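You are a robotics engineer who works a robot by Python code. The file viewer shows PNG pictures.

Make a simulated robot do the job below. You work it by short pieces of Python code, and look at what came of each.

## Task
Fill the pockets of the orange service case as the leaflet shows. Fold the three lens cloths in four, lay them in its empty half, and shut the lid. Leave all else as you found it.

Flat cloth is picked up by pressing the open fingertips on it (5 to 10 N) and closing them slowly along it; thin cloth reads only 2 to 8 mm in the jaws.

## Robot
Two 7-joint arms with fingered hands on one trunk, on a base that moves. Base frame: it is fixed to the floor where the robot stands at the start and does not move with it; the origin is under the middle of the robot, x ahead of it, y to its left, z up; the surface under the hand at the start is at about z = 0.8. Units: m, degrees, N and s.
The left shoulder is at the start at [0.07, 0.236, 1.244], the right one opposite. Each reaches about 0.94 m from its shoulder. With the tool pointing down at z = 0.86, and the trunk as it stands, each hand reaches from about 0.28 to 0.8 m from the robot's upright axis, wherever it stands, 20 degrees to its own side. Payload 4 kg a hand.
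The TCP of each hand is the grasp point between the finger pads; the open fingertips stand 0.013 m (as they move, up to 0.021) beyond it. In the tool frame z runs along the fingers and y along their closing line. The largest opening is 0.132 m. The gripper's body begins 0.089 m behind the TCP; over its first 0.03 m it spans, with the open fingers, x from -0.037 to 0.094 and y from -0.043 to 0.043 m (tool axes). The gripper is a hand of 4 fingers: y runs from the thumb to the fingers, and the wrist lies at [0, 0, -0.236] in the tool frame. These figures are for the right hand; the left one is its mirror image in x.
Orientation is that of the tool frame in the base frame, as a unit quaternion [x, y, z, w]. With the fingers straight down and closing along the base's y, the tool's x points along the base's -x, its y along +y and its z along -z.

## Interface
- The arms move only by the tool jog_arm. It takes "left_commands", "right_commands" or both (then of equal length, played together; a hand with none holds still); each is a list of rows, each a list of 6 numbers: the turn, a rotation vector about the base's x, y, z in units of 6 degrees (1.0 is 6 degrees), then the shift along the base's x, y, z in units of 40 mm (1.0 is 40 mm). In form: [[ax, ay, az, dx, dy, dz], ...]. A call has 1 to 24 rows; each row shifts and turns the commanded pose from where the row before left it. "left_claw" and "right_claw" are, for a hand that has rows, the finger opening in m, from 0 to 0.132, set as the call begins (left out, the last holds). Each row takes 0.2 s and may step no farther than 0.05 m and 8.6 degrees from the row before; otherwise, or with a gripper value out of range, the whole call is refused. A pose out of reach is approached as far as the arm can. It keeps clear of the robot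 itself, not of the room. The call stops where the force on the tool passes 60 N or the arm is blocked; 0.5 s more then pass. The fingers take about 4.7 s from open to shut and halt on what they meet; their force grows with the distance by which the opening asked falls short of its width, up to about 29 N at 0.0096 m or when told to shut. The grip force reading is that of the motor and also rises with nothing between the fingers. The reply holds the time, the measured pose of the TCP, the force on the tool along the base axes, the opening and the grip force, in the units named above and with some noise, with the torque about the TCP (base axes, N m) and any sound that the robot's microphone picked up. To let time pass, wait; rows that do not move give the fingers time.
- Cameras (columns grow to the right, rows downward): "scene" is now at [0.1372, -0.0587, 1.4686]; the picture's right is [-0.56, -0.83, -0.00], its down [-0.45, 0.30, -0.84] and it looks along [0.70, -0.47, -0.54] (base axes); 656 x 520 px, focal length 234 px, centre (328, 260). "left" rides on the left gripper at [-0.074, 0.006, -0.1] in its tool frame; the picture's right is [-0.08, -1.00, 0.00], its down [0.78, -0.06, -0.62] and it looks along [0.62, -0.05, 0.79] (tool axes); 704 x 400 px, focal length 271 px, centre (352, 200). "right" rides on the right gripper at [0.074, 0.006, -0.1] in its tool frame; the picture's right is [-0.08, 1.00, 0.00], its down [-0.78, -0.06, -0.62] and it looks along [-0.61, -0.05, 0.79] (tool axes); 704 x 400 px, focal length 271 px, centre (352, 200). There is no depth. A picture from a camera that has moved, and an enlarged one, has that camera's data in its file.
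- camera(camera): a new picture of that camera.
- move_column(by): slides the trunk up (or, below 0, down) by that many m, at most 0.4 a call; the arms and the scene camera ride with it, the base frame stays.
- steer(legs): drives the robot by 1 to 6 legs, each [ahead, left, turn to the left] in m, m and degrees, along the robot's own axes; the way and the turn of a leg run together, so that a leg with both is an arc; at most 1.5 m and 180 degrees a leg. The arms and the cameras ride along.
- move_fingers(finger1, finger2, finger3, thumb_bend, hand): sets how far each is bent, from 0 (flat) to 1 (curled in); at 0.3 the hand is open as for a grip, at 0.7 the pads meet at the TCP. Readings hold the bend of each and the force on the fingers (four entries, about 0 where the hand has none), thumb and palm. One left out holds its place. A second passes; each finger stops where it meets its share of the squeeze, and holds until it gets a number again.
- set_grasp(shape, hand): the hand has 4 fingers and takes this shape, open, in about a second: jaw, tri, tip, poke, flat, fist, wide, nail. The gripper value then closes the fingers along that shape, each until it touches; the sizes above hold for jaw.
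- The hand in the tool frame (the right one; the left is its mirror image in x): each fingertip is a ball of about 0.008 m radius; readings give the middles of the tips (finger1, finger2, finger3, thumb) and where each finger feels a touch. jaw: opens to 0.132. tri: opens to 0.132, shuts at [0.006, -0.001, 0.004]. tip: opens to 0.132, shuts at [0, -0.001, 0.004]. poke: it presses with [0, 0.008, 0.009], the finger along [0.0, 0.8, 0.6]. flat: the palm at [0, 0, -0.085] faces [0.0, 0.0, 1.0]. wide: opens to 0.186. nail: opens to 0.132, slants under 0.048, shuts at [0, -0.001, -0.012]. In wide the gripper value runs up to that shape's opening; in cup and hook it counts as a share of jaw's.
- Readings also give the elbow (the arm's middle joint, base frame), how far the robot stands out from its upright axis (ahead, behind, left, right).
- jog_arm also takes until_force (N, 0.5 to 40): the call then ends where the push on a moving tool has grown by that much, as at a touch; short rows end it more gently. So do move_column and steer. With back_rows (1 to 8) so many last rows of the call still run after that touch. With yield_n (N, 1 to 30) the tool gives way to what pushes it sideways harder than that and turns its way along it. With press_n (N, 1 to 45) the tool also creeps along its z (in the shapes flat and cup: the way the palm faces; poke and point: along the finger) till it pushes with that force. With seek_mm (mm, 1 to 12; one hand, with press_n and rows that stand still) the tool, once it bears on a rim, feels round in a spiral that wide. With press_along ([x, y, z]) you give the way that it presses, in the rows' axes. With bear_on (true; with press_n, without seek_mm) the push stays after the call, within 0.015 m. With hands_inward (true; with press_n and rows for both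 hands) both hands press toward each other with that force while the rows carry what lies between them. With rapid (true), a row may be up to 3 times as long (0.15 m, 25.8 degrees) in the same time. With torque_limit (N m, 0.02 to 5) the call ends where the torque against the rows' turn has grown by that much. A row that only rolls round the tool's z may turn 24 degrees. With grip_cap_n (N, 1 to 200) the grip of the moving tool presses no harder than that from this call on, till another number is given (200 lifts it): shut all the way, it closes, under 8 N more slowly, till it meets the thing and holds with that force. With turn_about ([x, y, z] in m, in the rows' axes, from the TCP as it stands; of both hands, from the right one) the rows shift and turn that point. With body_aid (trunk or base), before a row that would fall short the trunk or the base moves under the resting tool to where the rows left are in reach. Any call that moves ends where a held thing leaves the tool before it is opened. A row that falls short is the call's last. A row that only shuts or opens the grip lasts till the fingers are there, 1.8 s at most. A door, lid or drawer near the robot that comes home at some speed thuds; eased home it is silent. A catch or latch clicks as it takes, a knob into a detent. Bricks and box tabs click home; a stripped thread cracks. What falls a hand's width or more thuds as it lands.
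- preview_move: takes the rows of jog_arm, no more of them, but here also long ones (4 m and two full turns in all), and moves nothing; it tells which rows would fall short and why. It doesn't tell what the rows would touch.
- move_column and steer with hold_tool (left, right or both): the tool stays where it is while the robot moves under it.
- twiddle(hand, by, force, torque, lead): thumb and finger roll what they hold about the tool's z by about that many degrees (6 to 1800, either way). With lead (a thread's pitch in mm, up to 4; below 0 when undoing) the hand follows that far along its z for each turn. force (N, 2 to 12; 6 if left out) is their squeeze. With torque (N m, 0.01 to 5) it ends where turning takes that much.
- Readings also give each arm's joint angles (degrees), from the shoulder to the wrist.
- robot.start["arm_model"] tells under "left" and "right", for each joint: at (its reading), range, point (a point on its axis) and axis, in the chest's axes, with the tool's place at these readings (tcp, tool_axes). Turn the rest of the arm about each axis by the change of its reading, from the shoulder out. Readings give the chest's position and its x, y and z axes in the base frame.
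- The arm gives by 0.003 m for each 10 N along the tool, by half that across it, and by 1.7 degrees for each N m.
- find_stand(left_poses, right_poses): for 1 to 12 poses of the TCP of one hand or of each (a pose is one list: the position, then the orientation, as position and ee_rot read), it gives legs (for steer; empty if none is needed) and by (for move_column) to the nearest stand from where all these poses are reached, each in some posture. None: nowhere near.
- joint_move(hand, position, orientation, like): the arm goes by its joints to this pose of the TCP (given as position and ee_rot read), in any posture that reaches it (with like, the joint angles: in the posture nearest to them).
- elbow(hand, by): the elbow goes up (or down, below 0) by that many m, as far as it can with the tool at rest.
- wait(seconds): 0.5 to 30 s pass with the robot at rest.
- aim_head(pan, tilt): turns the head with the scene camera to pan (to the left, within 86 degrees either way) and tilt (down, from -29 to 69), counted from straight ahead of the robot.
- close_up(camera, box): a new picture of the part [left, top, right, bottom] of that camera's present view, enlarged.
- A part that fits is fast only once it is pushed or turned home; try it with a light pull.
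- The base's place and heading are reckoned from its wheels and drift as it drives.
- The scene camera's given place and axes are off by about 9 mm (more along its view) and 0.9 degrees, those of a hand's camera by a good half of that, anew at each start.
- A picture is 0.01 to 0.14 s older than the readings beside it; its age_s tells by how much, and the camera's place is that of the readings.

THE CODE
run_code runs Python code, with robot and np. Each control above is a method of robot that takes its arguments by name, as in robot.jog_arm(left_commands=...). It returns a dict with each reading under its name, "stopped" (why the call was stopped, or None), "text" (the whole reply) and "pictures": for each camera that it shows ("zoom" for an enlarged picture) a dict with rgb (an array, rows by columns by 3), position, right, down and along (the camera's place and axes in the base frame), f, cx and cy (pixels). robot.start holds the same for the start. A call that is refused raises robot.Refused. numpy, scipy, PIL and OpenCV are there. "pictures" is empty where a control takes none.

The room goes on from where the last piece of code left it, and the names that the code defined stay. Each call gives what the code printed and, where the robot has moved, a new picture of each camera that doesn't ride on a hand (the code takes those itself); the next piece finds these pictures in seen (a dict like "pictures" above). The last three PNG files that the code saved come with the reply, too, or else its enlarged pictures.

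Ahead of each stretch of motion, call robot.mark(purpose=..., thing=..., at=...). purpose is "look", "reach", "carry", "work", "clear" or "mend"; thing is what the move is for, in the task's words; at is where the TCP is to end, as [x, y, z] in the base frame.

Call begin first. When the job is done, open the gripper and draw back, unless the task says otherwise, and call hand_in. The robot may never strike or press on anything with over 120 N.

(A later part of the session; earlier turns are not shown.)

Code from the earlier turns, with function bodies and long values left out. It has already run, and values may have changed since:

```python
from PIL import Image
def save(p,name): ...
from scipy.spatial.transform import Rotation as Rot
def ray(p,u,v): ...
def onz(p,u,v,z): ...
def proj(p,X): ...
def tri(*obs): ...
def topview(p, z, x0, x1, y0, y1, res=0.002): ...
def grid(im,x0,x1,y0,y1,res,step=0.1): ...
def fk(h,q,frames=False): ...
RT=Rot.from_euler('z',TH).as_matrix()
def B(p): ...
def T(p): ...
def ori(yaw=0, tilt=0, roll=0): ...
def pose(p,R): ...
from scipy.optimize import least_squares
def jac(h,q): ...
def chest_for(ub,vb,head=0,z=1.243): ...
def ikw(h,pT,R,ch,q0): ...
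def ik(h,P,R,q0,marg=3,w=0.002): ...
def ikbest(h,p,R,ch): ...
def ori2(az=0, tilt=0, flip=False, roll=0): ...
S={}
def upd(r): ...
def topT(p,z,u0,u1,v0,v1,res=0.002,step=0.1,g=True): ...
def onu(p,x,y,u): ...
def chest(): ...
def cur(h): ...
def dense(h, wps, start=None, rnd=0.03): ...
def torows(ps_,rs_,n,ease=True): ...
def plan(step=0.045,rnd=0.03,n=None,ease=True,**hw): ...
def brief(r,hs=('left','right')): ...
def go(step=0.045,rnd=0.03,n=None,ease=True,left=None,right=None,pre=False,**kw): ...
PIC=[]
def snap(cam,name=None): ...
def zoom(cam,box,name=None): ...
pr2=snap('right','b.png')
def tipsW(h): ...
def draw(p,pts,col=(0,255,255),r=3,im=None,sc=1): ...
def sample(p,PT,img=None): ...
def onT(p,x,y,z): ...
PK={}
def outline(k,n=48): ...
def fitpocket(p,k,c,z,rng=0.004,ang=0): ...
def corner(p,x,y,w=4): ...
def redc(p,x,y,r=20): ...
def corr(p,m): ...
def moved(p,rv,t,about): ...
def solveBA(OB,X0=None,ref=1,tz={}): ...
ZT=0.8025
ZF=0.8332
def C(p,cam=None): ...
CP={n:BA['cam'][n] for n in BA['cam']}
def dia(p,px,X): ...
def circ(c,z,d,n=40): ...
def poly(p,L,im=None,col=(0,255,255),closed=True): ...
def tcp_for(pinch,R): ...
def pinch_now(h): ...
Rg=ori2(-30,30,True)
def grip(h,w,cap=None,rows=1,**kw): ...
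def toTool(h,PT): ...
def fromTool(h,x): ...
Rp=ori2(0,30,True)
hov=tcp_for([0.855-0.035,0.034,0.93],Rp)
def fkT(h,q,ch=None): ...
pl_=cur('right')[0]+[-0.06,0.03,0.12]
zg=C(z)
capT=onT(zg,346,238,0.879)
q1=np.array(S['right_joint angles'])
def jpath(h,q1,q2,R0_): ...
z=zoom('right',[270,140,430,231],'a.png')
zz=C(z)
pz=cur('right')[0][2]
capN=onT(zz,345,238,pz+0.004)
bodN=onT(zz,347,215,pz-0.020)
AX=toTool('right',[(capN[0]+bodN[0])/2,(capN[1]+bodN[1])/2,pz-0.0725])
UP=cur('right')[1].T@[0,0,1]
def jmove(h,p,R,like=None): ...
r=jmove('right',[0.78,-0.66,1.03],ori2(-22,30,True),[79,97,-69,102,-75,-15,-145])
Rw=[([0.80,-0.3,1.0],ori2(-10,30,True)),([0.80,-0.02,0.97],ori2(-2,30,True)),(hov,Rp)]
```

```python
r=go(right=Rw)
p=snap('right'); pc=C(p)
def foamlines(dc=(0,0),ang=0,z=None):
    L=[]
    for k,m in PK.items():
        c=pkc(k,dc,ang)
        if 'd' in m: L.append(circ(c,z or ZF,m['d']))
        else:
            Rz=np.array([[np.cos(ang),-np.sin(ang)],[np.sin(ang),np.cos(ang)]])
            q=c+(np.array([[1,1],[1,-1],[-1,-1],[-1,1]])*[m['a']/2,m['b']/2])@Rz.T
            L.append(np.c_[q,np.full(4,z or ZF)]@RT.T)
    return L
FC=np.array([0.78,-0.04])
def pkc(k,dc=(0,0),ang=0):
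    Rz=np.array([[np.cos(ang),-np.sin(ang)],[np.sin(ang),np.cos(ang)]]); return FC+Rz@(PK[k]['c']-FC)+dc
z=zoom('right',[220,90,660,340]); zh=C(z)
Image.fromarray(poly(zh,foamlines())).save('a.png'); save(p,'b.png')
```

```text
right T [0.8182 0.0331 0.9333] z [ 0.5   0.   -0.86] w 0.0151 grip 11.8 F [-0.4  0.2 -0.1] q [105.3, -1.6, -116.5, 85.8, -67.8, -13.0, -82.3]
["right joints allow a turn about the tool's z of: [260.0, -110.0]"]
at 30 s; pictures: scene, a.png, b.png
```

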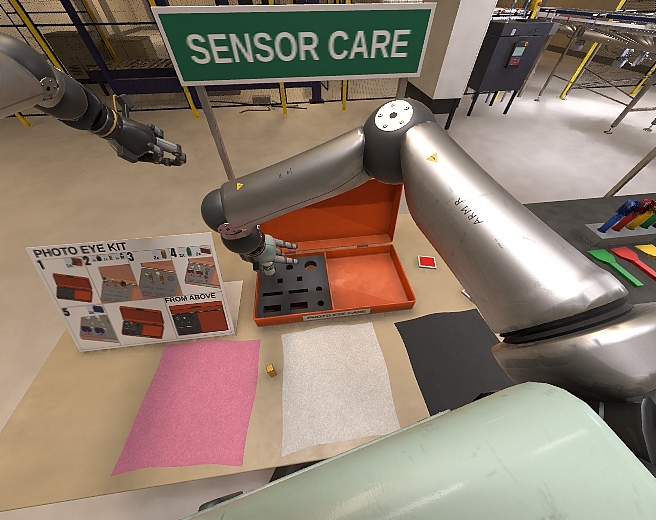

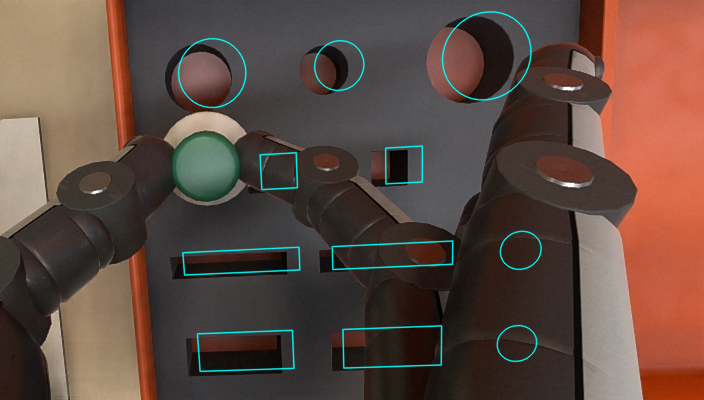

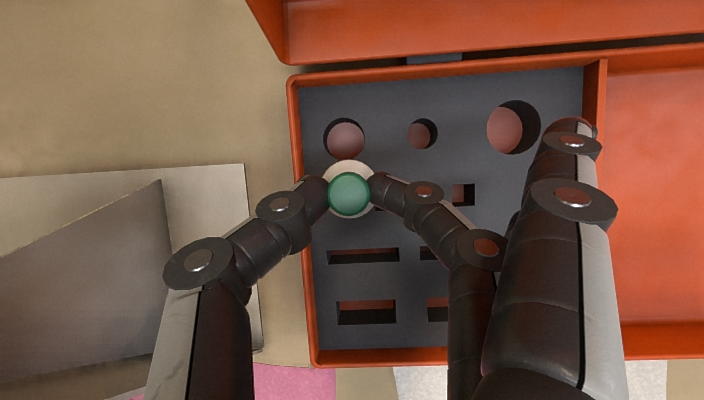

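```python
def fitfoam(pics,keys,dc=(0,0),ang=0,z=None,rng=0.004,verbose=True,fixz=False):
    z=z or ZF; dc=np.array(dc,float)
    if isinstance(pics,dict): pics=[pics]
    for it in range(2):
        ob=[]
        for p in pics:
            for k in keys:
                f=fitpocket(p,k,pkc(k,dc,ang),z,rng=rng,ang=ang)
                if f is not None and f[3]>0.55 and f[2]<0.0005 and np.abs(f[1]).max()<0.0025: ob.append((p,k,proj(p,B([*f[0],z]))[0],f))
        def res(x): return np.r_[np.concatenate([(onT(p,*uv,x[3])[:2]-pkc(k,x[:2],x[2])) for p,k,uv,_ in ob]),(x[3]-z)*(10 if fixz else 0.03),(x[2]-ang)*0.005]
        s=least_squares(res,np.r_[dc,ang,z],loss='soft_l1',f_scale=0.0003,x_scale=0.001); dc,ang,z=s.x[:2],s.x[2],s.x[3]; rng=0.003
    if verbose: print('foam dc',dc.round(4),'ang',round(np.degrees(ang),2),'z',round(z,4),[(k,(s.fun[2*i:2*i+2]*1000).round(1).tolist(),(f[1]*1000).round(1).tolist()) for i,(p,k,uv,f) in enumerate(ob)])
    return dc,ang,z
FO=fitfoam(zh,['bot','tube','blow','slL','reL','sqR'],(-0.002,0.007))
Image.fromarray(poly(zh,foamlines(*FO)+[circ(fromTool('right',AX),fromTool('right',AX)[2]+0.0765,0.0195),circ(fromTool('right',AX),fromTool('right',AX)[2]+0.053,0.031)])).save('a.png')
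print(pkc('bot',*FO[:2]),fromTool('right',AX),RT.T@cur('right')[1]@UP)
```

```text
foam dc [-0.0018  0.007 ] ang 0.43 z 0.833 [('bot', [0.1, -0.4], [0.0]), ('tube', [0.1, 0.0], [0.1]), ('blow', [-0.0, 0.3], [-0.3]), ('slL', [0.1, -0.1], [-0.1, 0.3]), ('reL', [-0.5, 0.1], [0.4, 0.4])]
[0.8531 0.0416] [0.8198 0.0346 0.8608] [ 0.0005 -0.0063  1.    ]
at 30 s; pictures: a.png
```

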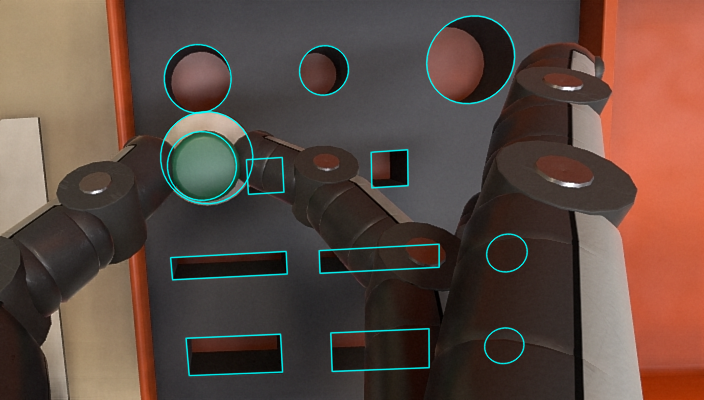

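```python
z=zoom('right',[270,140,430,231]); zz=C(z); bx=fromTool('right',AX)
Image.fromarray(poly(zz,[circ(bx,bx[2]+0.0765,0.0195),circ(bx,bx[2]+0.053,0.031)])).save('a.png')
```

```text
at 30 s; pictures: a.png
```

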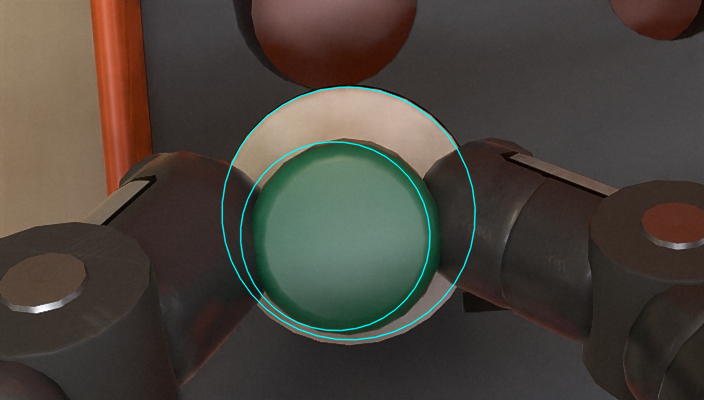

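```python
cxy=proj(C(snap('scene')),B(bx+[0,0,0.04]))[0]
zs=C(zoom('scene',[cxy[0]-55,cxy[1]-43,cxy[0]+55,cxy[1]+44]))
Image.fromarray(poly(zs,[circ(bx,bx[2]+0.0765,0.0195),circ(bx,bx[2]+0.053,0.031),circ(bx,bx[2],0.031)])).save('a.png')
save(zs,'b.png')
p=snap('left','c.png')
```

```text
at 30 s; pictures: a.png, b.png, c.png
```

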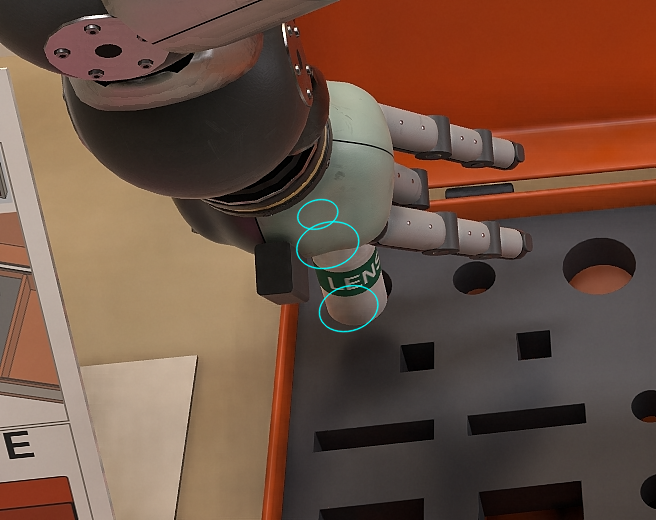

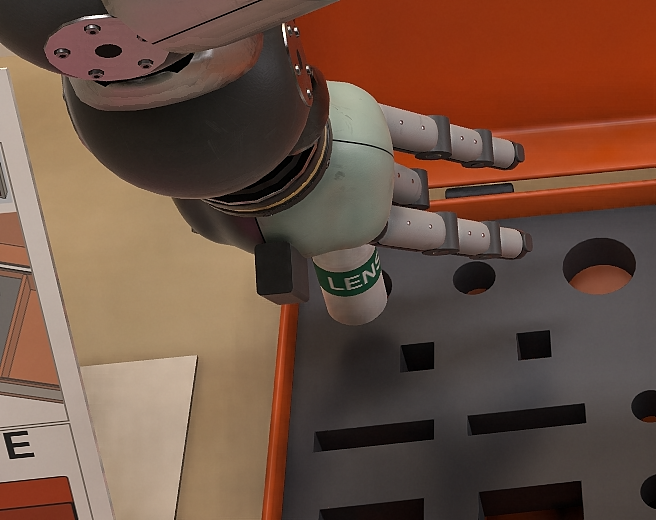

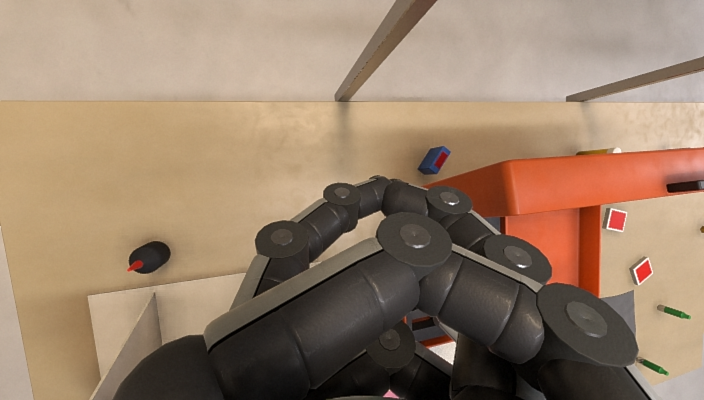

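```python
capN=onT(zz,346.5,237,bx[2]+0.0765); bodN=onT(zz,349,215,bx[2]+0.053); up=(capN-bodN)/np.linalg.norm(capN-bodN); print(capN,bodN,up)
up=np.array([0.0,-0.049,1]);up/=np.linalg.norm(up)
AX=toTool('right',(capN+bodN)/2-up*0.06475); UP=cur('right')[1].T@B(up)
def upright(R,UPv):
    u_=R@UPv; ax=np.cross(u_,[0,0,1]); return Rot.from_rotvec(ax/np.linalg.norm(ax)*np.arcsin(np.linalg.norm(ax))).as_matrix()@R
Rq=upright(cur('right')[1],UP)
hole=pkc('bot',*FO[:2])
tg=np.r_[hole,0.842]-T(Rq@AX)
r=go(right=[(tg+[0,0,0.014],Rq),(tg,Rq)],step=0.02,rnd=0.01)
zh=C(zoom('right',[220,90,660,340]))
FO=fitfoam(zh,['tube','blow','slL','reL','sqR','slR','reR'],*FO)
bx=fromTool('right',AX); print(bx,pkc('bot',*FO[:2]),T(cur('right')[1]@UP))
zz=C(zoom('right',[270,140,430,231]))
Image.fromarray(poly(zh,foamlines(*FO))).save('a.png')
Image.fromarray(poly(zz,[circ(bx,bx[2]+0.0765,0.0195),circ(bx,bx[2]+0.053,0.031)])).save('b.png')
zs=C(zoom('scene',[cxy[0]-55,cxy[1]-43,cxy[0]+55,cxy[1]+44],'c.png'))
```

```text
[0.8197 0.0334 0.9373] [0.8198 0.0344 0.9138] [-0.0033 -0.0451  0.999 ]
right T [0.8512 0.0405 0.915 ] z [ 0.5  -0.04 -0.86] w 0.0151 grip 11.7 F [-0.2  0.2  0. ] q [102.4, -6.2, -119.5, 73.9, -66.3, -10.2, -89.4]
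["right joints allow a turn about the tool's z of: [270.0, -100.0]"]
foam dc [-0.0014  0.0074] ang 0.62 z 0.8329 [('tube', [0.2, -0.2], [0.1]), ('blow', [-0.0, 0.2], [-0.4]), ('slL', [-0.1, 0.0], [0.0, 0.4])]
[0.8527 0.0406 0.8425] [0.8532 0.0422] [0.001  0.0039 1.    ]
at 31 s; pictures: scene, a.png, b.png, c.png
```

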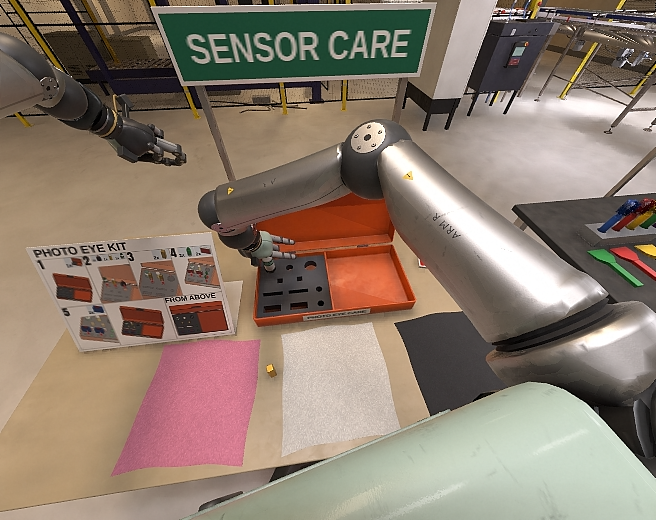

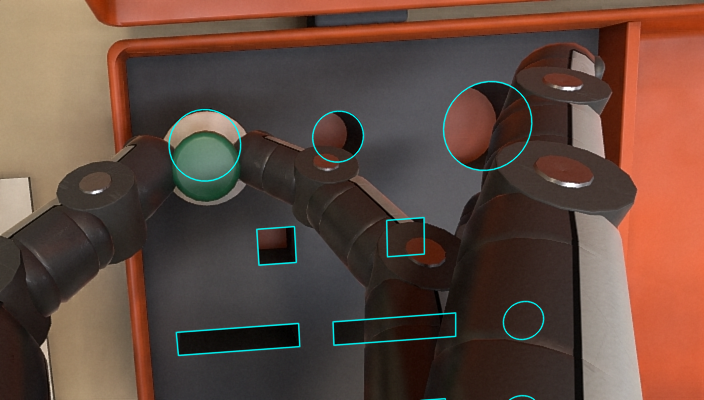

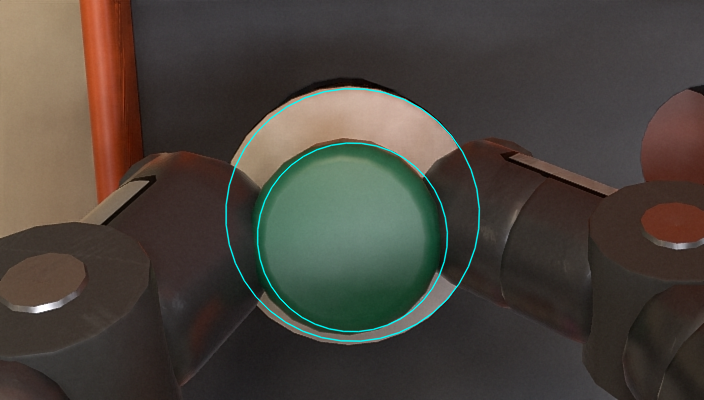

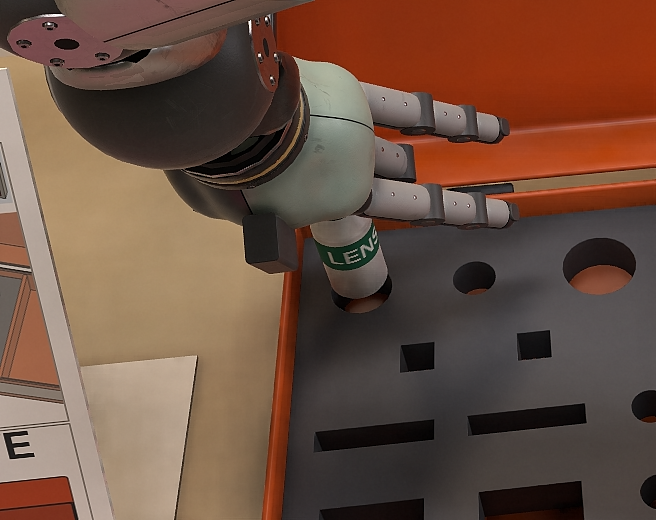

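```python
def rel(h,steps,**kw):
    rows=[[0,0,0]+list(map(float,B(s)/0.04)) for s in steps]
    r=upd(robot.jog_arm(**{h+'_commands':rows},**kw)); brief(r,[h]); return r
r=rel('right',[[0.0003,0.0006,-0.004]]+[[0,0,-0.004]]*10,until_force=3)
print(fromTool('right',AX))
zs=C(zoom('scene',[cxy[0]-55,cxy[1]-43,cxy[0]+55,cxy[1]+44],'c.png'))
```

```text
right T [0.8525 0.0419 0.8781] z [ 0.5  -0.04 -0.86] w 0.0151 grip 12.0 F [-0.   0.4  0.7] q [98.5, -7.3, -121.7, 71.1, -63.7, -12.2, -90.1]
STOPPED stopped in row 11 (right hand): the force on the tool changed by as much as was asked; the commanded pose now lies on the row's line, as far along as the tool got
["right joints allow a turn about the tool's z of: [280.0, -100.0]", "stopped in row 11 (right hand): the force on the tool changed by as much as was asked; the commanded pose now lies on the row's line, as far along as the tool got"]
[0.8539 0.0421 0.8056]
at 34 s; pictures: scene, c.png
```

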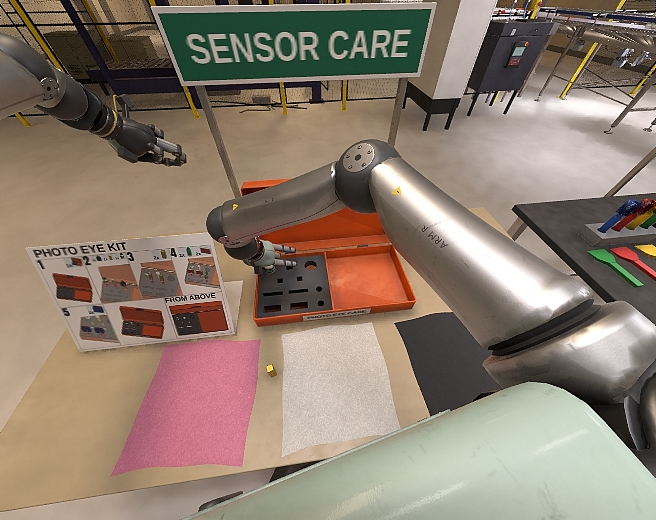

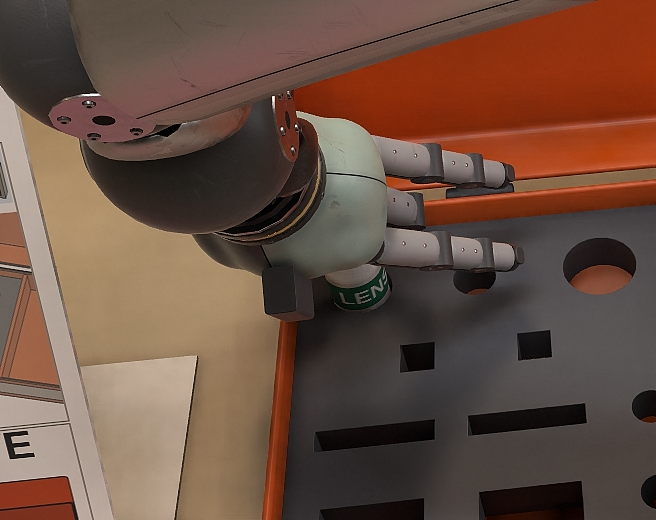

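```python
robot.mark(purpose='clear',thing='lens bottle',at=list(B([0.80,-0.05,0.96])))
r=grip('right',0.034)
p0,R_=cur('right')
r=go(right=[(p0+[-0.01,0,0.04],R_),([0.79,-0.08,0.97],ori2(0,30,True))])
zs=C(zoom('scene',[cxy[0]-55,cxy[1]-43,cxy[0]+55,cxy[1]+44],'a.png'))
zl=C(zoom('left',[560,120,678,187],'b.png'))
zl2=C(zoom('left',[400,130,518,197],'c.png'))
```

```text
right T [0.8524 0.0418 0.8782] z [ 0.5  -0.04 -0.86] w 0.0333 grip 0.2 F [-0.   0.3  0.6] q [98.5, -7.3, -121.7, 71.1, -63.7, -12.2, -90.1]
["right joints allow a turn about the tool's z of: [280.0, -100.0]"]
[0.1, 0.1, 0.1, 0.0, 0.0, 0.0] [[0.0224, 0.0993, -0.0098], [0.0006, 0.0257, 0.0058], [-0.0223, 0.1003, -0.0096], [-0.0007, -0.0259, 0.0031]]
right T [ 0.7888 -0.0797  0.9693] z [ 0.5  -0.   -0.87] w 0.0333 grip 0.1 F [-0.1  0.2  0.5] q [111.9, 16.5, -115.5, 110.1, -71.4, -16.2, -78.3]
["right joints allow a turn about the tool's z of: [250.0, -100.0]"]
at 38 s; pictures: scene, a.png, b.png, c.png
```

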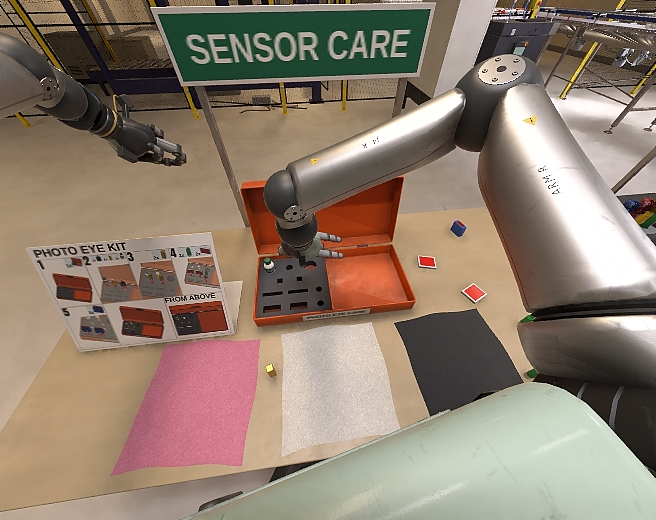

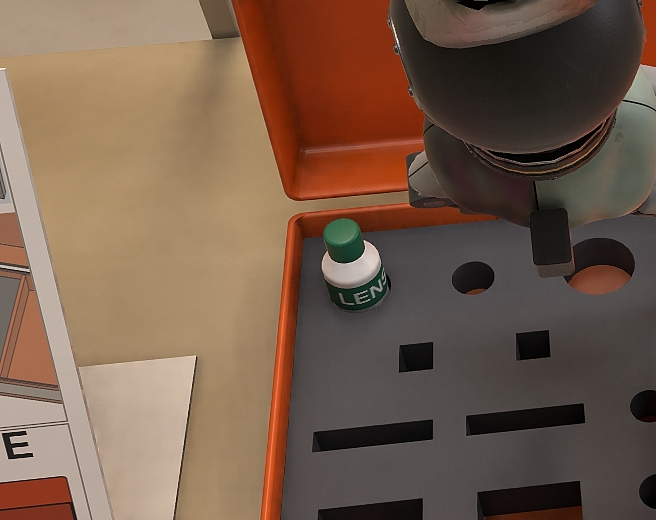

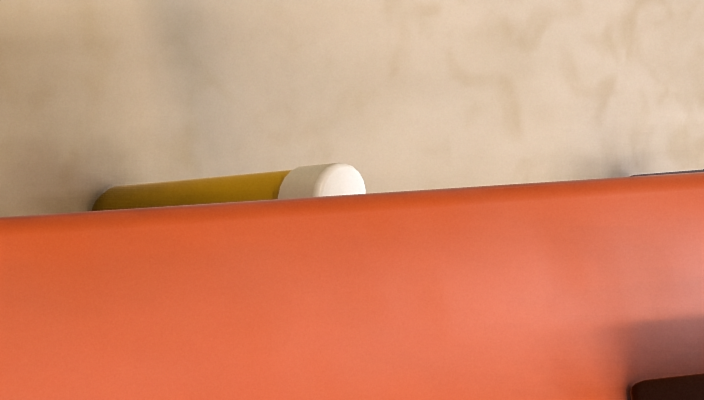

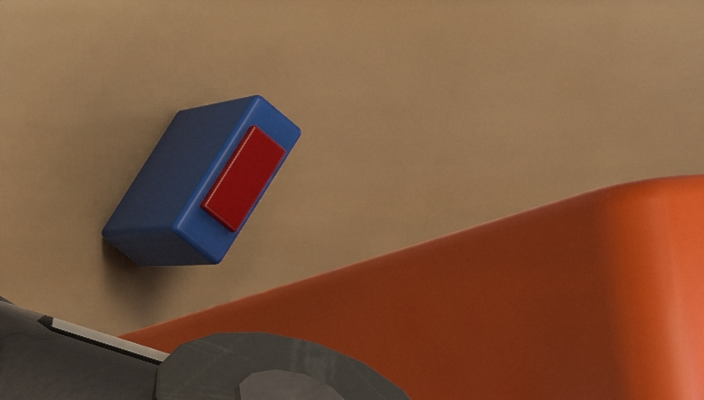

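```python
def onv(p,x,y,v):
    o,d=ray(p,x,y); o=T(o);d=T(d); return o+d*(v-o[1])/d[1]
cl2=CP['pl2']; cr1=CP['pr1']; cs2=CP['ps2']; cr2=CP['pr2']; cs=CP['ps']
X,e=tri((cr1,370.5,235.5),(zl,341,192)); print('tube top',T(X),e,dia(cr1,10,X))
print('tube base',onT(cr1,369.5,216,ZT),onT(cr2,24,234,ZT))
print('case FL',T(tri((cl2,389,221),(cs2,257,257))[0]),'case NL',T(tri((cl2,404,350),(cs2,252,319),(CP['pl1'],238,94))[0]))
print('case FR',T(tri((cs2,392,246),(cr1,379,194),(CP['pl1'],617,7))[0]),'case NR',T(tri((cs2,414,301),(cr1,402,64),(CP['pl1'],511,161))[0]))
for n,uv in dict(bo=(397,193),br=(400,222),to=(500,162),tr=(505,215)).items(): print(n,onv(cl2,*uv,0.068))
print('lid top R',T(tri((cs2,402,173),(cr1,381,328))[0]),'lid top L',T(tri((cs2,239,183),(cr1,684,336))[0]))
print('latch',T(tri((cs2,322.5,172),(cs,321,227))[0]),onv(cs2,307,173,-0.14),onv(cs2,338,171,-0.2))
for uv in [(102,235),(178,110)]: print('blue2 base',onT(zl2,*uv,ZT))
for uv in [(175,228),(257,95),(302,132),(218,265)]: print('blue2 top',onT(zl2,*uv,0.845))
zbl2=C(zoom('left',[90,222,208,289],'a.png'))
print('leaf TR',T(tri((cs2,204,232),(cl2,440,373))[0]),'BR',onT(cs2,235,334,ZT),'BL',onT(cs2,79,351,ZT),'stand',onT(cl2,360,257,ZT),onT(cl2,87,295,ZT))
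print('leaf TL',onu(cs2,25,248,0.74))
```

```text
tube top [ 0.9934 -0.4058  0.8736] [0.0001, 0.0001] 0.021670425137478945
tube base [ 0.999  -0.4034  0.8025] [ 0.9941 -0.3991  0.8025]
case FL [0.9095 0.0817 0.8396] case NL [0.6687 0.0742 0.8482]
case FR [ 0.898  -0.4014  0.8461] case NR [ 0.6635 -0.402   0.8446]
bo [0.9557 0.068  0.8434]
br [0.9059 0.068  0.8489]
to [0.9957 0.068  1.0702]
tr [0.9479 0.068  1.0747]
lid top R [ 0.9677 -0.4055  1.0882] lid top L [0.9569 0.0719 1.0922]
latch [ 0.9575 -0.1636  1.1141] [ 1.6626 -0.14    0.7244] [ 0.9107 -0.2     1.1394]
blue2 base [0.9911 0.0076 0.8025]
blue2 base [ 1.029  -0.0218  0.8025]
blue2 top [0.9918 0.0069 0.845 ]
blue2 top [ 1.029  -0.0225  0.845 ]
blue2 top [ 1.0173 -0.0372  0.845 ]
blue2 top [ 0.9799 -0.0068  0.845 ]
leaf TR [0.8047 0.1414 1.0669] BR [0.6527 0.1337 0.8025] BL [0.6597 0.5576 0.8025] stand [0.8403 0.1309 0.8025] [0.8477 0.5476 0.8025]
leaf TL [0.74   0.4587 1.1191]
at 38 s; pictures: a.png
```

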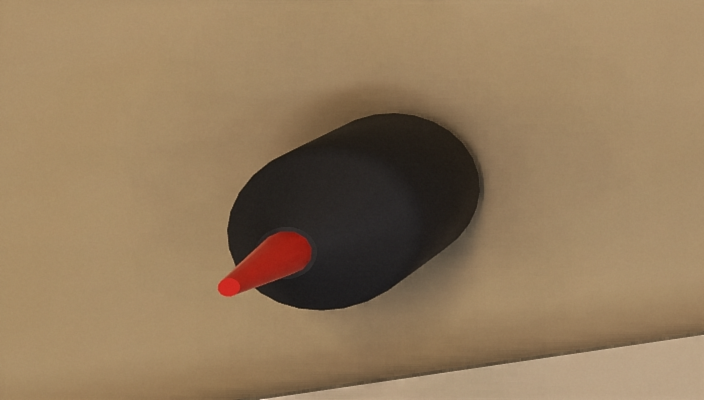

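```python
def toolray(p,x,y,xt):
    pc=C(p); o,d=ray(pc,x,y); o=p['R'].T@(o-p['tcp']); d=p['R'].T@d; return o+d*(xt-o[0])/d[0]
pn=snap('right','a.png')
for n,uv,xt in [('th dip',(241,208),.011),('th pip',(162,274),.012),('f dip',(464,193),.011),('f pip',(527,256),.012),('f1 dip',(650,156),.034),('f1 pip',(645,217),.035)]: print(n,toolray(pr2,*uv,xt))
pg=[p for p in PIC if p['cam']=='right'][1]
for n,uv,xt in [('th dip',(279,204),.011),('th pip',(196,261),.012),('f dip',(424,191),.011),('f pip',(484,247),.012),('f1 dip',(573,141),.034),('f1 pip',(575,198),.035)]: print(n,toolray(pg,*uv,xt))
print('post R',onu(cr1,360,250,1.12),onu(cr1,366,395,1.12),onu(cs2,384,176,1.12),onu(cs2,393,170,1.12),onT(cl2,566,101,ZT),onT(cl2,583,101,ZT))
print('post L',onT(cl2,335,101,ZT),onT(cl2,347,101,ZT))
print('blower',onT(zbl2,396,196,ZT),dia(zbl2,176,B([0.89,0.46,0.8])),onT(zbl2,322,228,0.845),onT(zbl2,229,288,0.885))
for ub,vb,hd,z in [(0.207,-0.104,10,1.243),(0.28,-0.1,10,1.243),(0.28,-0.1,20,1.243),(0.30,-0.15,25,1.243),(0.30,-0.2,25,1.243)]:
    print(ub,vb,hd,z)
    for A,t,fl in [(95,30,True),(95,45,True),(95,20,True)]:
        for sd in ([80,50,-80,50,-60,0,-150],[80,50,-80,50,-60,0,150]):
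            q,e,a_=ikw('right',[0.994,-0.405,0.868],ori2(A,t,fl),chest_for(ub,vb,hd,z),sd)
            if e<0.01: print('   ',A,t,fl,q.round(0),round(e,3),round(a_,1))
```

```text
th dip [ 0.011  -0.0425 -0.0181]
th pip [ 0.012  -0.0563 -0.0497]
f dip [ 0.011   0.0449 -0.0165]
f pip [ 0.012   0.0523 -0.0489]
f1 dip [ 0.034   0.0853 -0.0343]
f1 pip [ 0.035   0.0637 -0.0589]
th dip [ 0.011  -0.0272 -0.0171]
th pip [ 0.012  -0.0473 -0.0454]
f dip [ 0.011   0.0304 -0.014 ]
f pip [ 0.012   0.0419 -0.045 ]
f1 dip [ 0.034   0.072  -0.0233]
f1 pip [ 0.035   0.0544 -0.0519]
post R [ 1.12   -0.4118  0.8024] [ 1.12   -0.4097  1.1288] [ 1.12   -0.4115  0.9897] [ 1.12   -0.4418  1.0113] [ 1.1183 -0.3667  0.8025] [ 1.1181 -0.4169  0.8025]
post L [1.121  0.1551 0.8025] [1.1209 0.1337 0.8025]
blower [0.8939 0.4546 0.8025] 0.045162428568731296 [0.898  0.4529 0.845 ] [0.8973 0.4531 0.885 ]
0.207 -0.104 10 1.243
0.28 -0.1 10 1.243
    95 30 True [  72.   34. -144.    5.   49.   87. -165.] 0.003 3.0
    95 30 True [  91.   37. -137.   36.  -43.   65.  117.] 0.0 0.0
    95 45 True [  79.   37. -134.   21.  -15.   85.  136.] 0.0 0.0
    95 20 True [  92.   36. -129.   37.  -60.   50.  107.] 0.0 0.0
0.28 -0.1 20 1.243
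    95 30 True [  90.   55. -122.   41.  -63.   54.   99.] 0.0 0.0
    95 45 True [  69.   53. -132.   20.   51.   85. -169.] 0.0 0.0
    95 45 True [  85.   55. -132.   36.  -33.   78.  118.] 0.0 0.0
    95 20 True [ 84.  56. -99.  43. -77.  28.  93.] 0.0 0.0
0.3 -0.15 25 1.243
    95 30 True [ 76.  70. -88.  59. -72.  31. 101.] 0.0 0.0
    95 45 True [  67.   56. -144.   21.   81.   72. -142.] 0.006 1.1
    95 45 True [  80.   68. -106.   50.  -60.   58.  100.] 0.0 0.0
    95 20 True [ 77.  70. -87.  66. -75.  19. 107.] 0.0 0.0
0.3 -0.2 25 1.243
    95 30 True [ 75.  69. -86.  66. -69.  28. 109.] 0.0 0.0
    95 45 True [ 72.  68. -91.  57. -62.  48. 105.] 0.0 0.0
    95 20 True [ 77.  67. -86.  70. -73.  16. 114.] 0.0 0.0
at 38 s; pictures: a.png
```

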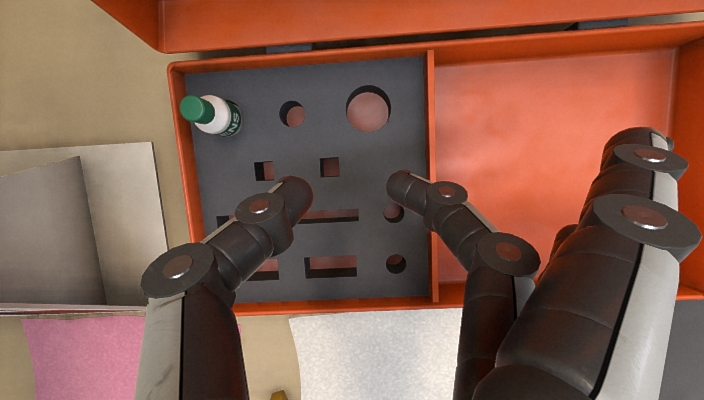

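```python
def segd(a,b,c,d):
    t=np.linspace(0,1,25)[:,None]; P=a+(b-a)*t; e=d-c; s=np.clip((P-c)@e/(e@e),0,1)[:,None]
    return np.linalg.norm(P-(c+e*s),axis=1).min()
LT=(np.array([0.805,0.135,1.067]),np.array([0.81,0.56,1.067]))
LIDT=(np.array([0.955,-0.402,1.085]),np.array([0.957,0.074,1.085]))
def armclear(h,q,ch,E):
    P,R,pts=fkT(h,q,ch)
    return min(segd(pts[3],pts[4],*E),segd(pts[4],pts[5],*E),segd(pts[5],P,*E))
qL=np.array(S['left_joint angles'])
for ub,vb,hd,z in [(0.28,0.1,-15,1.243),(0.28,0.1,-20,1.36),(0.28,0.06,-20,1.36),(0.28,0.1,-25,1.33),(0.30,0.08,-20,1.33),(0.30,0.08,-20,1.42),(0.30,0.05,-15,1.36)]:
    ch=chest_for(ub,vb,hd,z); print(ub,vb,hd,z)
    for nm,p,y in [('pick',[0.897,0.453,0.835],0),('above',[0.90,0.453,1.12],0),('place',[0.855,-0.101,0.84],0),('brass2',[0.52,0.03,0.84],0)]:
        q,e,a_=ikw('left',p,ori(y,0),ch,[125,10,-135,70,-50,50,-120])
        print('   ',nm,q.round(0),round(e,3),round(a_,1),'clear',round(armclear('left',q,ch,LT),3),fkT('left',q,ch)[2][3].round(2))
```

```text
0.28 0.1 -15 1.243
    pick [ 112.   59. -144.   86.  -56.   14. -139.] 0.0 0.0 clear 0.088 [0.67 0.54 1.29]
    above [ 144.   54. -144.   86.  -81.   27. -144.] 0.035 4.8 clear 0.113 [0.62 0.54 1.4 ]
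    place [  98.  -14. -135.   54.  -54.   32.  -90.] 0.0 0.0 clear 0.19 [0.7  0.13 1.27]
    brass2 [ 108.   -9. -123.  130.  -51.   -7.  -34.] 0.0 0.0 clear 0.263 [0.7  0.15 1.33]
0.28 0.1 -20 1.36
    pick [  95.   60. -144.   78.  -41.   11. -138.] 0.0 0.0 clear 0.088 [0.7  0.51 1.35]
    above [ 138.   68. -144.   90.  -81.   16. -145.] 0.015 0.8 clear 0.11 [0.64 0.56 1.45]
    place [  84.  -11. -139.   45.  -48.   26.  -91.] 0.0 0.0 clear 0.21 [0.71 0.11 1.3 ]
    brass2 [  88.   -7. -135.  119.  -50.  -21.  -42.] 0.0 0.0 clear 0.252 [0.72 0.12 1.33]
0.28 0.06 -20 1.36
    pick [  94.   63. -144.   75.  -41.   13. -143.] 0.0 0.0 clear 0.088 [0.69 0.48 1.35]
    above [ 136.   70. -144.   84.  -81.   15. -152.] 0.028 1.4 clear 0.116 [0.64 0.52 1.44]
    place [  87.   -3. -137.   57.  -47.   20.  -90.] 0.0 0.0 clear 0.215 [0.73 0.1  1.32]
    brass2 [  88.   -3. -137.  124.  -49.  -26.  -42.] 0.0 0.0 clear 0.247 [0.74 0.11 1.32]
0.28 0.1 -25 1.33
    pick [ 102.   72. -144.   84.  -48.    7. -142.] 0.0 0.0 clear 0.088 [0.69 0.53 1.33]
    above [ 138.   72. -144.   85.  -81.   15. -147.] 0.073 3.0 clear 0.141 [0.67 0.54 1.41]
    place [  90.   -1. -136.   60.  -49.   21.  -86.] 0.0 0.0 clear 0.207 [0.74 0.12 1.31]
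    brass2 [  93.   -4. -134.  126.  -50.  -21.  -34.] 0.0 0.0 clear 0.252 [0.73 0.1  1.33]
0.3 0.08 -20 1.33
    pick [ 101.   68. -144.   85.  -47.    8. -142.] 0.0 0.0 clear 0.088 [0.69 0.52 1.33]
    above [ 139.   69. -144.   89.  -81.   16. -146.] 0.053 2.6 clear 0.128 [0.66 0.54 1.42]
    place [  91.   -4. -135.   63.  -49.   20.  -86.] 0.0 0.0 clear 0.208 [0.75 0.12 1.31]
    brass2 [  92.   -8. -133.  127.  -51.  -22.  -34.] 0.0 0.0 clear 0.248 [0.74 0.1  1.32]
0.3 0.08 -20 1.42
    pick [  84.   58. -144.   73.  -32.   12. -138.] 0.0 0.0 clear 0.088 [0.72 0.48 1.37]
    above [ 136.   76. -144.   94.  -80.    9. -146.] 0.0 0.0 clear 0.106 [0.64 0.56 1.47]
    place [  77.  -10. -140.   45.  -45.   21.  -91.] 0.0 0.0 clear 0.22 [0.72 0.1  1.32]
    brass2 [  77.   -6. -139.  113.  -49.  -29.  -47.] 0.0 0.0 clear 0.243 [0.74 0.12 1.32]
0.3 0.05 -15 1.36
    pick [  94.   58. -144.   75.  -41.   13. -143.] 0.0 0.0 clear 0.088 [0.69 0.49 1.35]
    above [ 137.   66. -144.   88.  -81.   18. -151.] 0.006 0.4 clear 0.107 [0.63 0.53 1.46]
    place [  87.   -8. -137.   57.  -47.   20.  -90.] 0.0 0.0 clear 0.215 [0.73 0.11 1.32]
    brass2 [  87.   -7. -137.  124.  -50.  -26.  -42.] 0.0 0.0 clear 0.243 [0.74 0.11 1.32]
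at 38 s; pictures: none, as the robot has not moved
```

```python
def base():
    x,y,h=S['robot x, y, heading']; p=T([x,y,0]); return p[0],p[1],h+20
def drive(ub,vb,hd,**kw):
    u,v,h=base(); m=np.radians((h+hd)/2); d=np.array([ub-u,vb-v]); s=np.sinc(np.radians(hd-h)/2/np.pi)
    leg=[float((d[0]*np.cos(m)+d[1]*np.sin(m))/s),float((-d[0]*np.sin(m)+d[1]*np.cos(m))/s),float(hd-h)]
    r=upd(robot.steer(legs=[leg],**kw)); print('leg',np.round(leg,3),'->',np.round(base(),3)); brief(r); return r
robot.mark(purpose='reach',thing='blower',at=list(B([0.897,0.453,0.835])))
r=upd(robot.move_column(by=0.1,hold_tool='left')); brief(r)
r=drive(0.27,0.09,-18,hold_tool='left')
r=upd(robot.set_grasp(shape='jaw',hand='left'))
r=upd(robot.aim_head(pan=8,tilt=55))
pl4=snap('left','a.png')
```

```text
left T [0.9882 0.2318 1.1496] z [ 0.52 -0.26 -0.81] w 0.0 grip 0.1 F [ 0.3  0.6 -0.2] q [110.1, 23.4, -129.1, 55.4, -32.9, 29.0, -142.1]
right T [ 0.7894 -0.0803  1.069 ] z [ 0.5  -0.   -0.87] w 0.0333 grip 0.1 F [-0.2  0.2  0.3] q [112.3, 16.5, -116.0, 110.3, -70.8, -16.1, -78.1]
leg [  0.054   0.198 -28.2  ] -> [  0.267   0.091 -18.1  ]
left T [0.9895 0.2354 1.15  ] z [ 0.52 -0.26 -0.81] w 0.0 grip 0.0 F [0.6 0.5 0. ] q [132.2, 63.2, -133.0, 109.0, -50.3, -5.1, -123.1]
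right T [ 0.8002 -0.164   1.0697] z [ 0.44 -0.24 -0.87] w 0.0333 grip 0.0 F [-0.3  0.2  0.4] q [112.3, 16.5, -115.9, 110.1, -70.8, -15.9, -78.4]
at 47 s; pictures: scene, a.png
```

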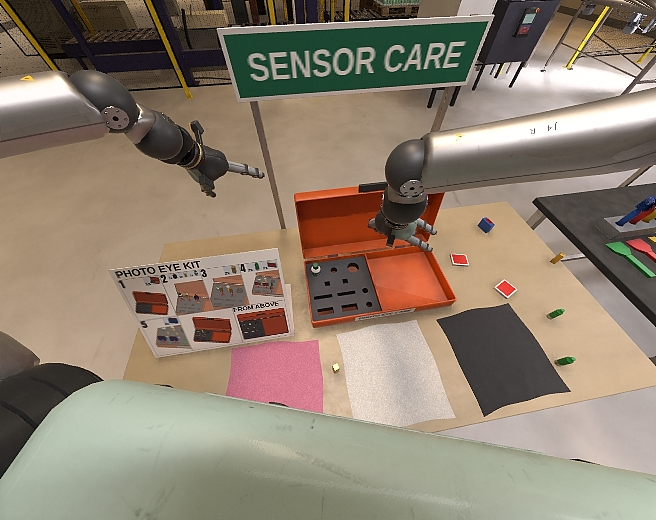

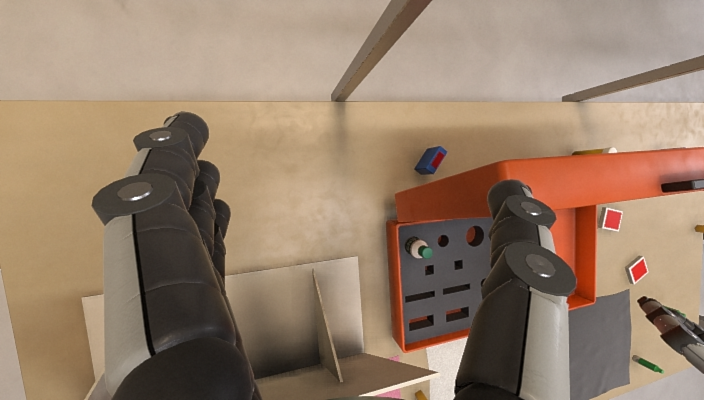

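```python
FOl=fitfoam(C(pl4),['tube','sqL','sqR','slL','slR','reL','reR'],(0,0.01),rng=0.006,fixz=True)
Lw=[([0.94,0.42,1.10],ori(0,15,-3)),([0.905,0.455,0.96],ori(0,0))]
Rw=[([0.62,-0.38,1.10],ori2(-35,30,True)),([0.44,-0.555,1.10],ori(75,25))]
go(left=Lw,right=Rw,pre=True)
```

```text
foam dc [0.0011 0.0101] ang -0.04 z 0.8332 [('tube', [-0.5, 0.0], [-0.3]), ('sqL', [-0.2, -0.2], [0.0, 0.2]), ('sqR', [-0.2, 0.4], [-0.2, 0.9]), ('slL', [0.1, -0.4], [-0.2, -0.0]), ('slR', [0.1, 0.4], [-0.2, -0.7]), ('reL', [0.3, -0.4], [0.3, 0.3]), ('reR', [0.3, 0.1], [0.1, -0.2])]
19 rows; right hand would fall short: row 12, 13, 14, 15, 16, 17, 18, 19 (row 12: joint 3, 5 at its end (1 is at the shoulder); short by 0.009 m and 3.0 degrees; another posture of the arm reaches the last pose; with body_aid the robot looks for a place from which the rows are in reach)
left fingertips at the last pose, as now bent (base frame): [[1.052, 0.179, 0.955], [1.03, 0.187, 0.954], [1.008, 0.195, 0.954], [0.979, 0.047, 0.956]]
right fingertips at the last pose, as now bent (base frame): [[0.124, -0.634, 1.101], [0.204, -0.656, 1.095], [0.148, -0.6, 1.121], [0.245, -0.686, 1.097]]
at 47 s; pictures: scene
```

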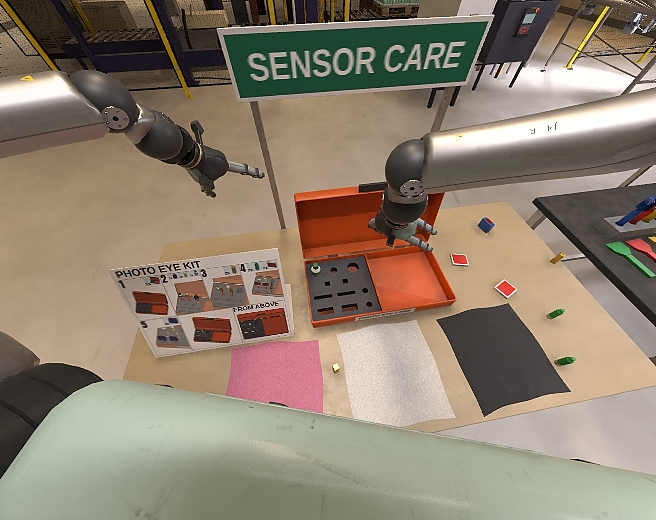

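```python
Lw=[([0.94,0.43,1.10],ori(0,15,-3)),([0.905,0.463,0.96],ori(0,0))]
for Rw in ([([0.56,-0.50,1.05],ori2(-55,30,True))],[([0.60,-0.50,1.03],ori2(-70,20,True))]):
    go(left=Lw,right=Rw,pre=True)
```

```text
11 rows; every row is in reach
left fingertips at the last pose, as now bent (base frame): [[1.055, 0.186, 0.956], [1.033, 0.194, 0.955], [1.012, 0.202, 0.955], [0.982, 0.054, 0.957]]
right fingertips at the last pose, as now bent (base frame): [[0.259, -0.702, 1.072], [0.332, -0.671, 1.045], [0.249, -0.664, 1.049], [0.38, -0.657, 1.047]]
11 rows; every row is in reach
left fingertips at the last pose, as now bent (base frame): [[1.055, 0.186, 0.956], [1.033, 0.194, 0.955], [1.012, 0.202, 0.955], [0.982, 0.054, 0.957]]
right fingertips at the last pose, as now bent (base frame): [[0.289, -0.693, 1.049], [0.367, -0.677, 1.024], [0.289, -0.65, 1.033], [0.418, -0.676, 1.027]]
at 47 s; pictures: scene
```

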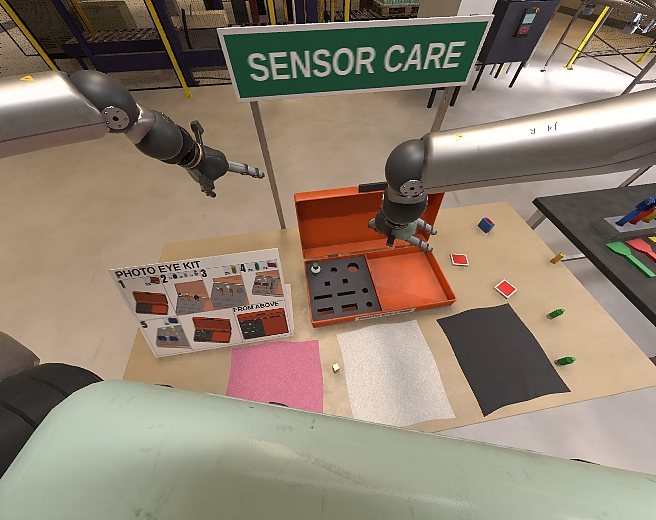

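```python
r=go(left=Lw,right=[([0.50,-0.54,1.05],ori2(-58,30,True))],left_claw=0.062)
print('clear',armclear('left',S['left_joint angles'],chest(),LT),T(S['left_elbow']))
p=snap('left','a.png'); pc=C(p)
xy=proj(pc,B([0.897,0.463,0.84]))[0]; print(xy)
zb=C(zoom('left',[xy[0]-80,max(0,xy[1]-45),xy[0]+80,max(0,xy[1]-45)+91],'b.png'))
```

```text
left T [0.9041 0.4617 0.9606] z [ 0.  0. -1.] w 0.0621 grip 0.1 F [0.2 0.3 0.1] q [108.7, 69.0, -129.7, 83.3, -68.5, 8.8, -148.4]
right T [ 0.5002 -0.5404  1.0509] z [ 0.27 -0.42 -0.87] w 0.0333 grip 0.1 F [0.2 0.2 0.6] q [110.9, 98.6, -110.6, 129.3, -81.0, -30.5, -111.8]
["left joints allow a turn about the tool's z of: [20.0, -320.0]", "right joints allow a turn about the tool's z of: [280.0, -60.0]"]
clear 0.09359062325350856 [0.6484 0.5489 1.3719]
[349.05   112.3655]
at 50 s; pictures: scene, a.png, b.png
```

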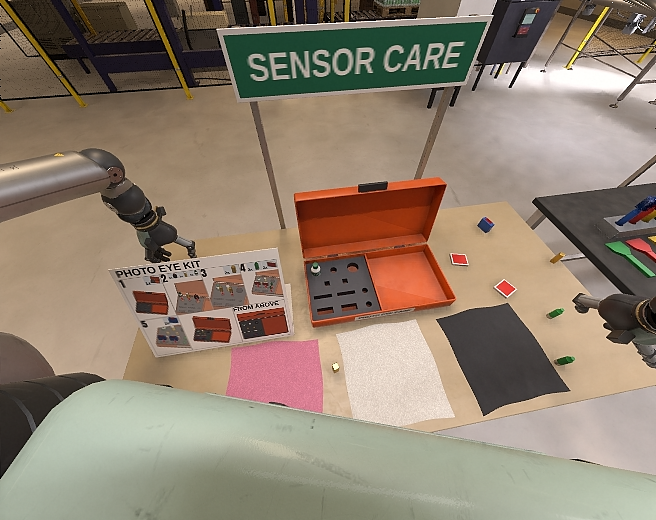

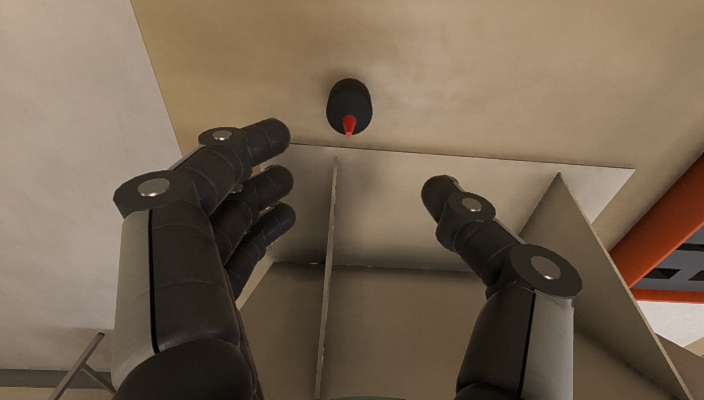

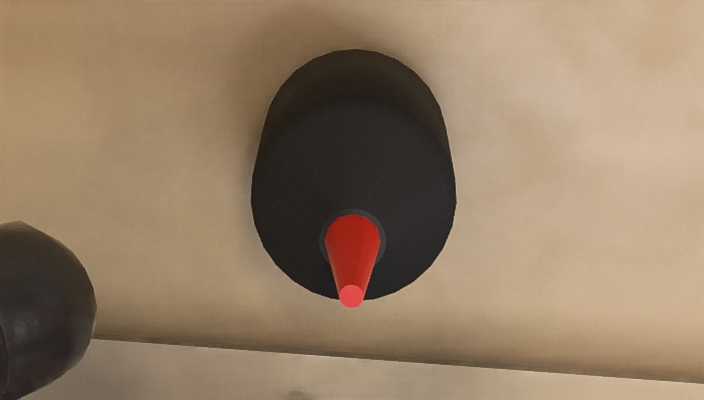

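```python
b0=onT(zb,355,137,ZT); print(b0,dia(zb,174,B(b0)))
def onaxis(p,x,y,c):
    o,d=ray(p,x,y); o=T(o);d=T(d); t=((np.array(c[:2])-o[:2])@d[:2])/(d[:2]@d[:2]); return o+d*t
for uv,px in [((353.5,198),205),((352,241),66),((351,296),24)]:
    X=onaxis(zb,*uv,b0); print(X,dia(zb,px,B(X)))
Rv=ori(0,0)
tgt=tcp_for([b0[0],b0[1],0.84],Rv)
r=go(left=[(tgt+[0,0,0.04],Rv),(tgt,Rv)],step=0.03,left_claw=0.056)
print('clear',armclear('left',S['left_joint angles'],chest(),LT),S['left_fingertips'])
zb=C(zoom('left',[220,110,480,258])); 
im=poly(zb,[circ(b0,ZT,0.039),circ(b0,0.843,0.039)]);W=tipsW('left')
for i in range(4): im=draw(zb,W[i],r=zb['f']*0.008/((W[i]-zb['position'])@zb['along']),im=im,col=(255,255,0))
Image.fromarray(im).save('a.png')
```

```text
[0.8972 0.4627 0.8025] 0.03731202567032542
[0.8972 0.4628 0.8397] 0.03888429249336376
[0.8972 0.4629 0.8612] 0.011576349856806955
[0.8972 0.4629 0.8843] 0.0038400206907576212
left T [0.8971 0.4637 0.8444] z [ 0.  0. -1.] w 0.0557 grip 0.1 F [0.2 0.4 0.3] q [89.7, 64.4, -127.4, 76.0, -53.1, 8.2, -147.7]
["left joints allow a turn about the tool's z of: [30.0, -330.0]"]
clear 0.08634683985771885 [[-0.0236, 0.0358, 0.0062], [-0.0005, 0.0359, 0.0055], [0.0231, 0.0361, 0.0045], [0.0005, -0.0364, 0.0029]]
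at 53 s; pictures: scene, a.png
```

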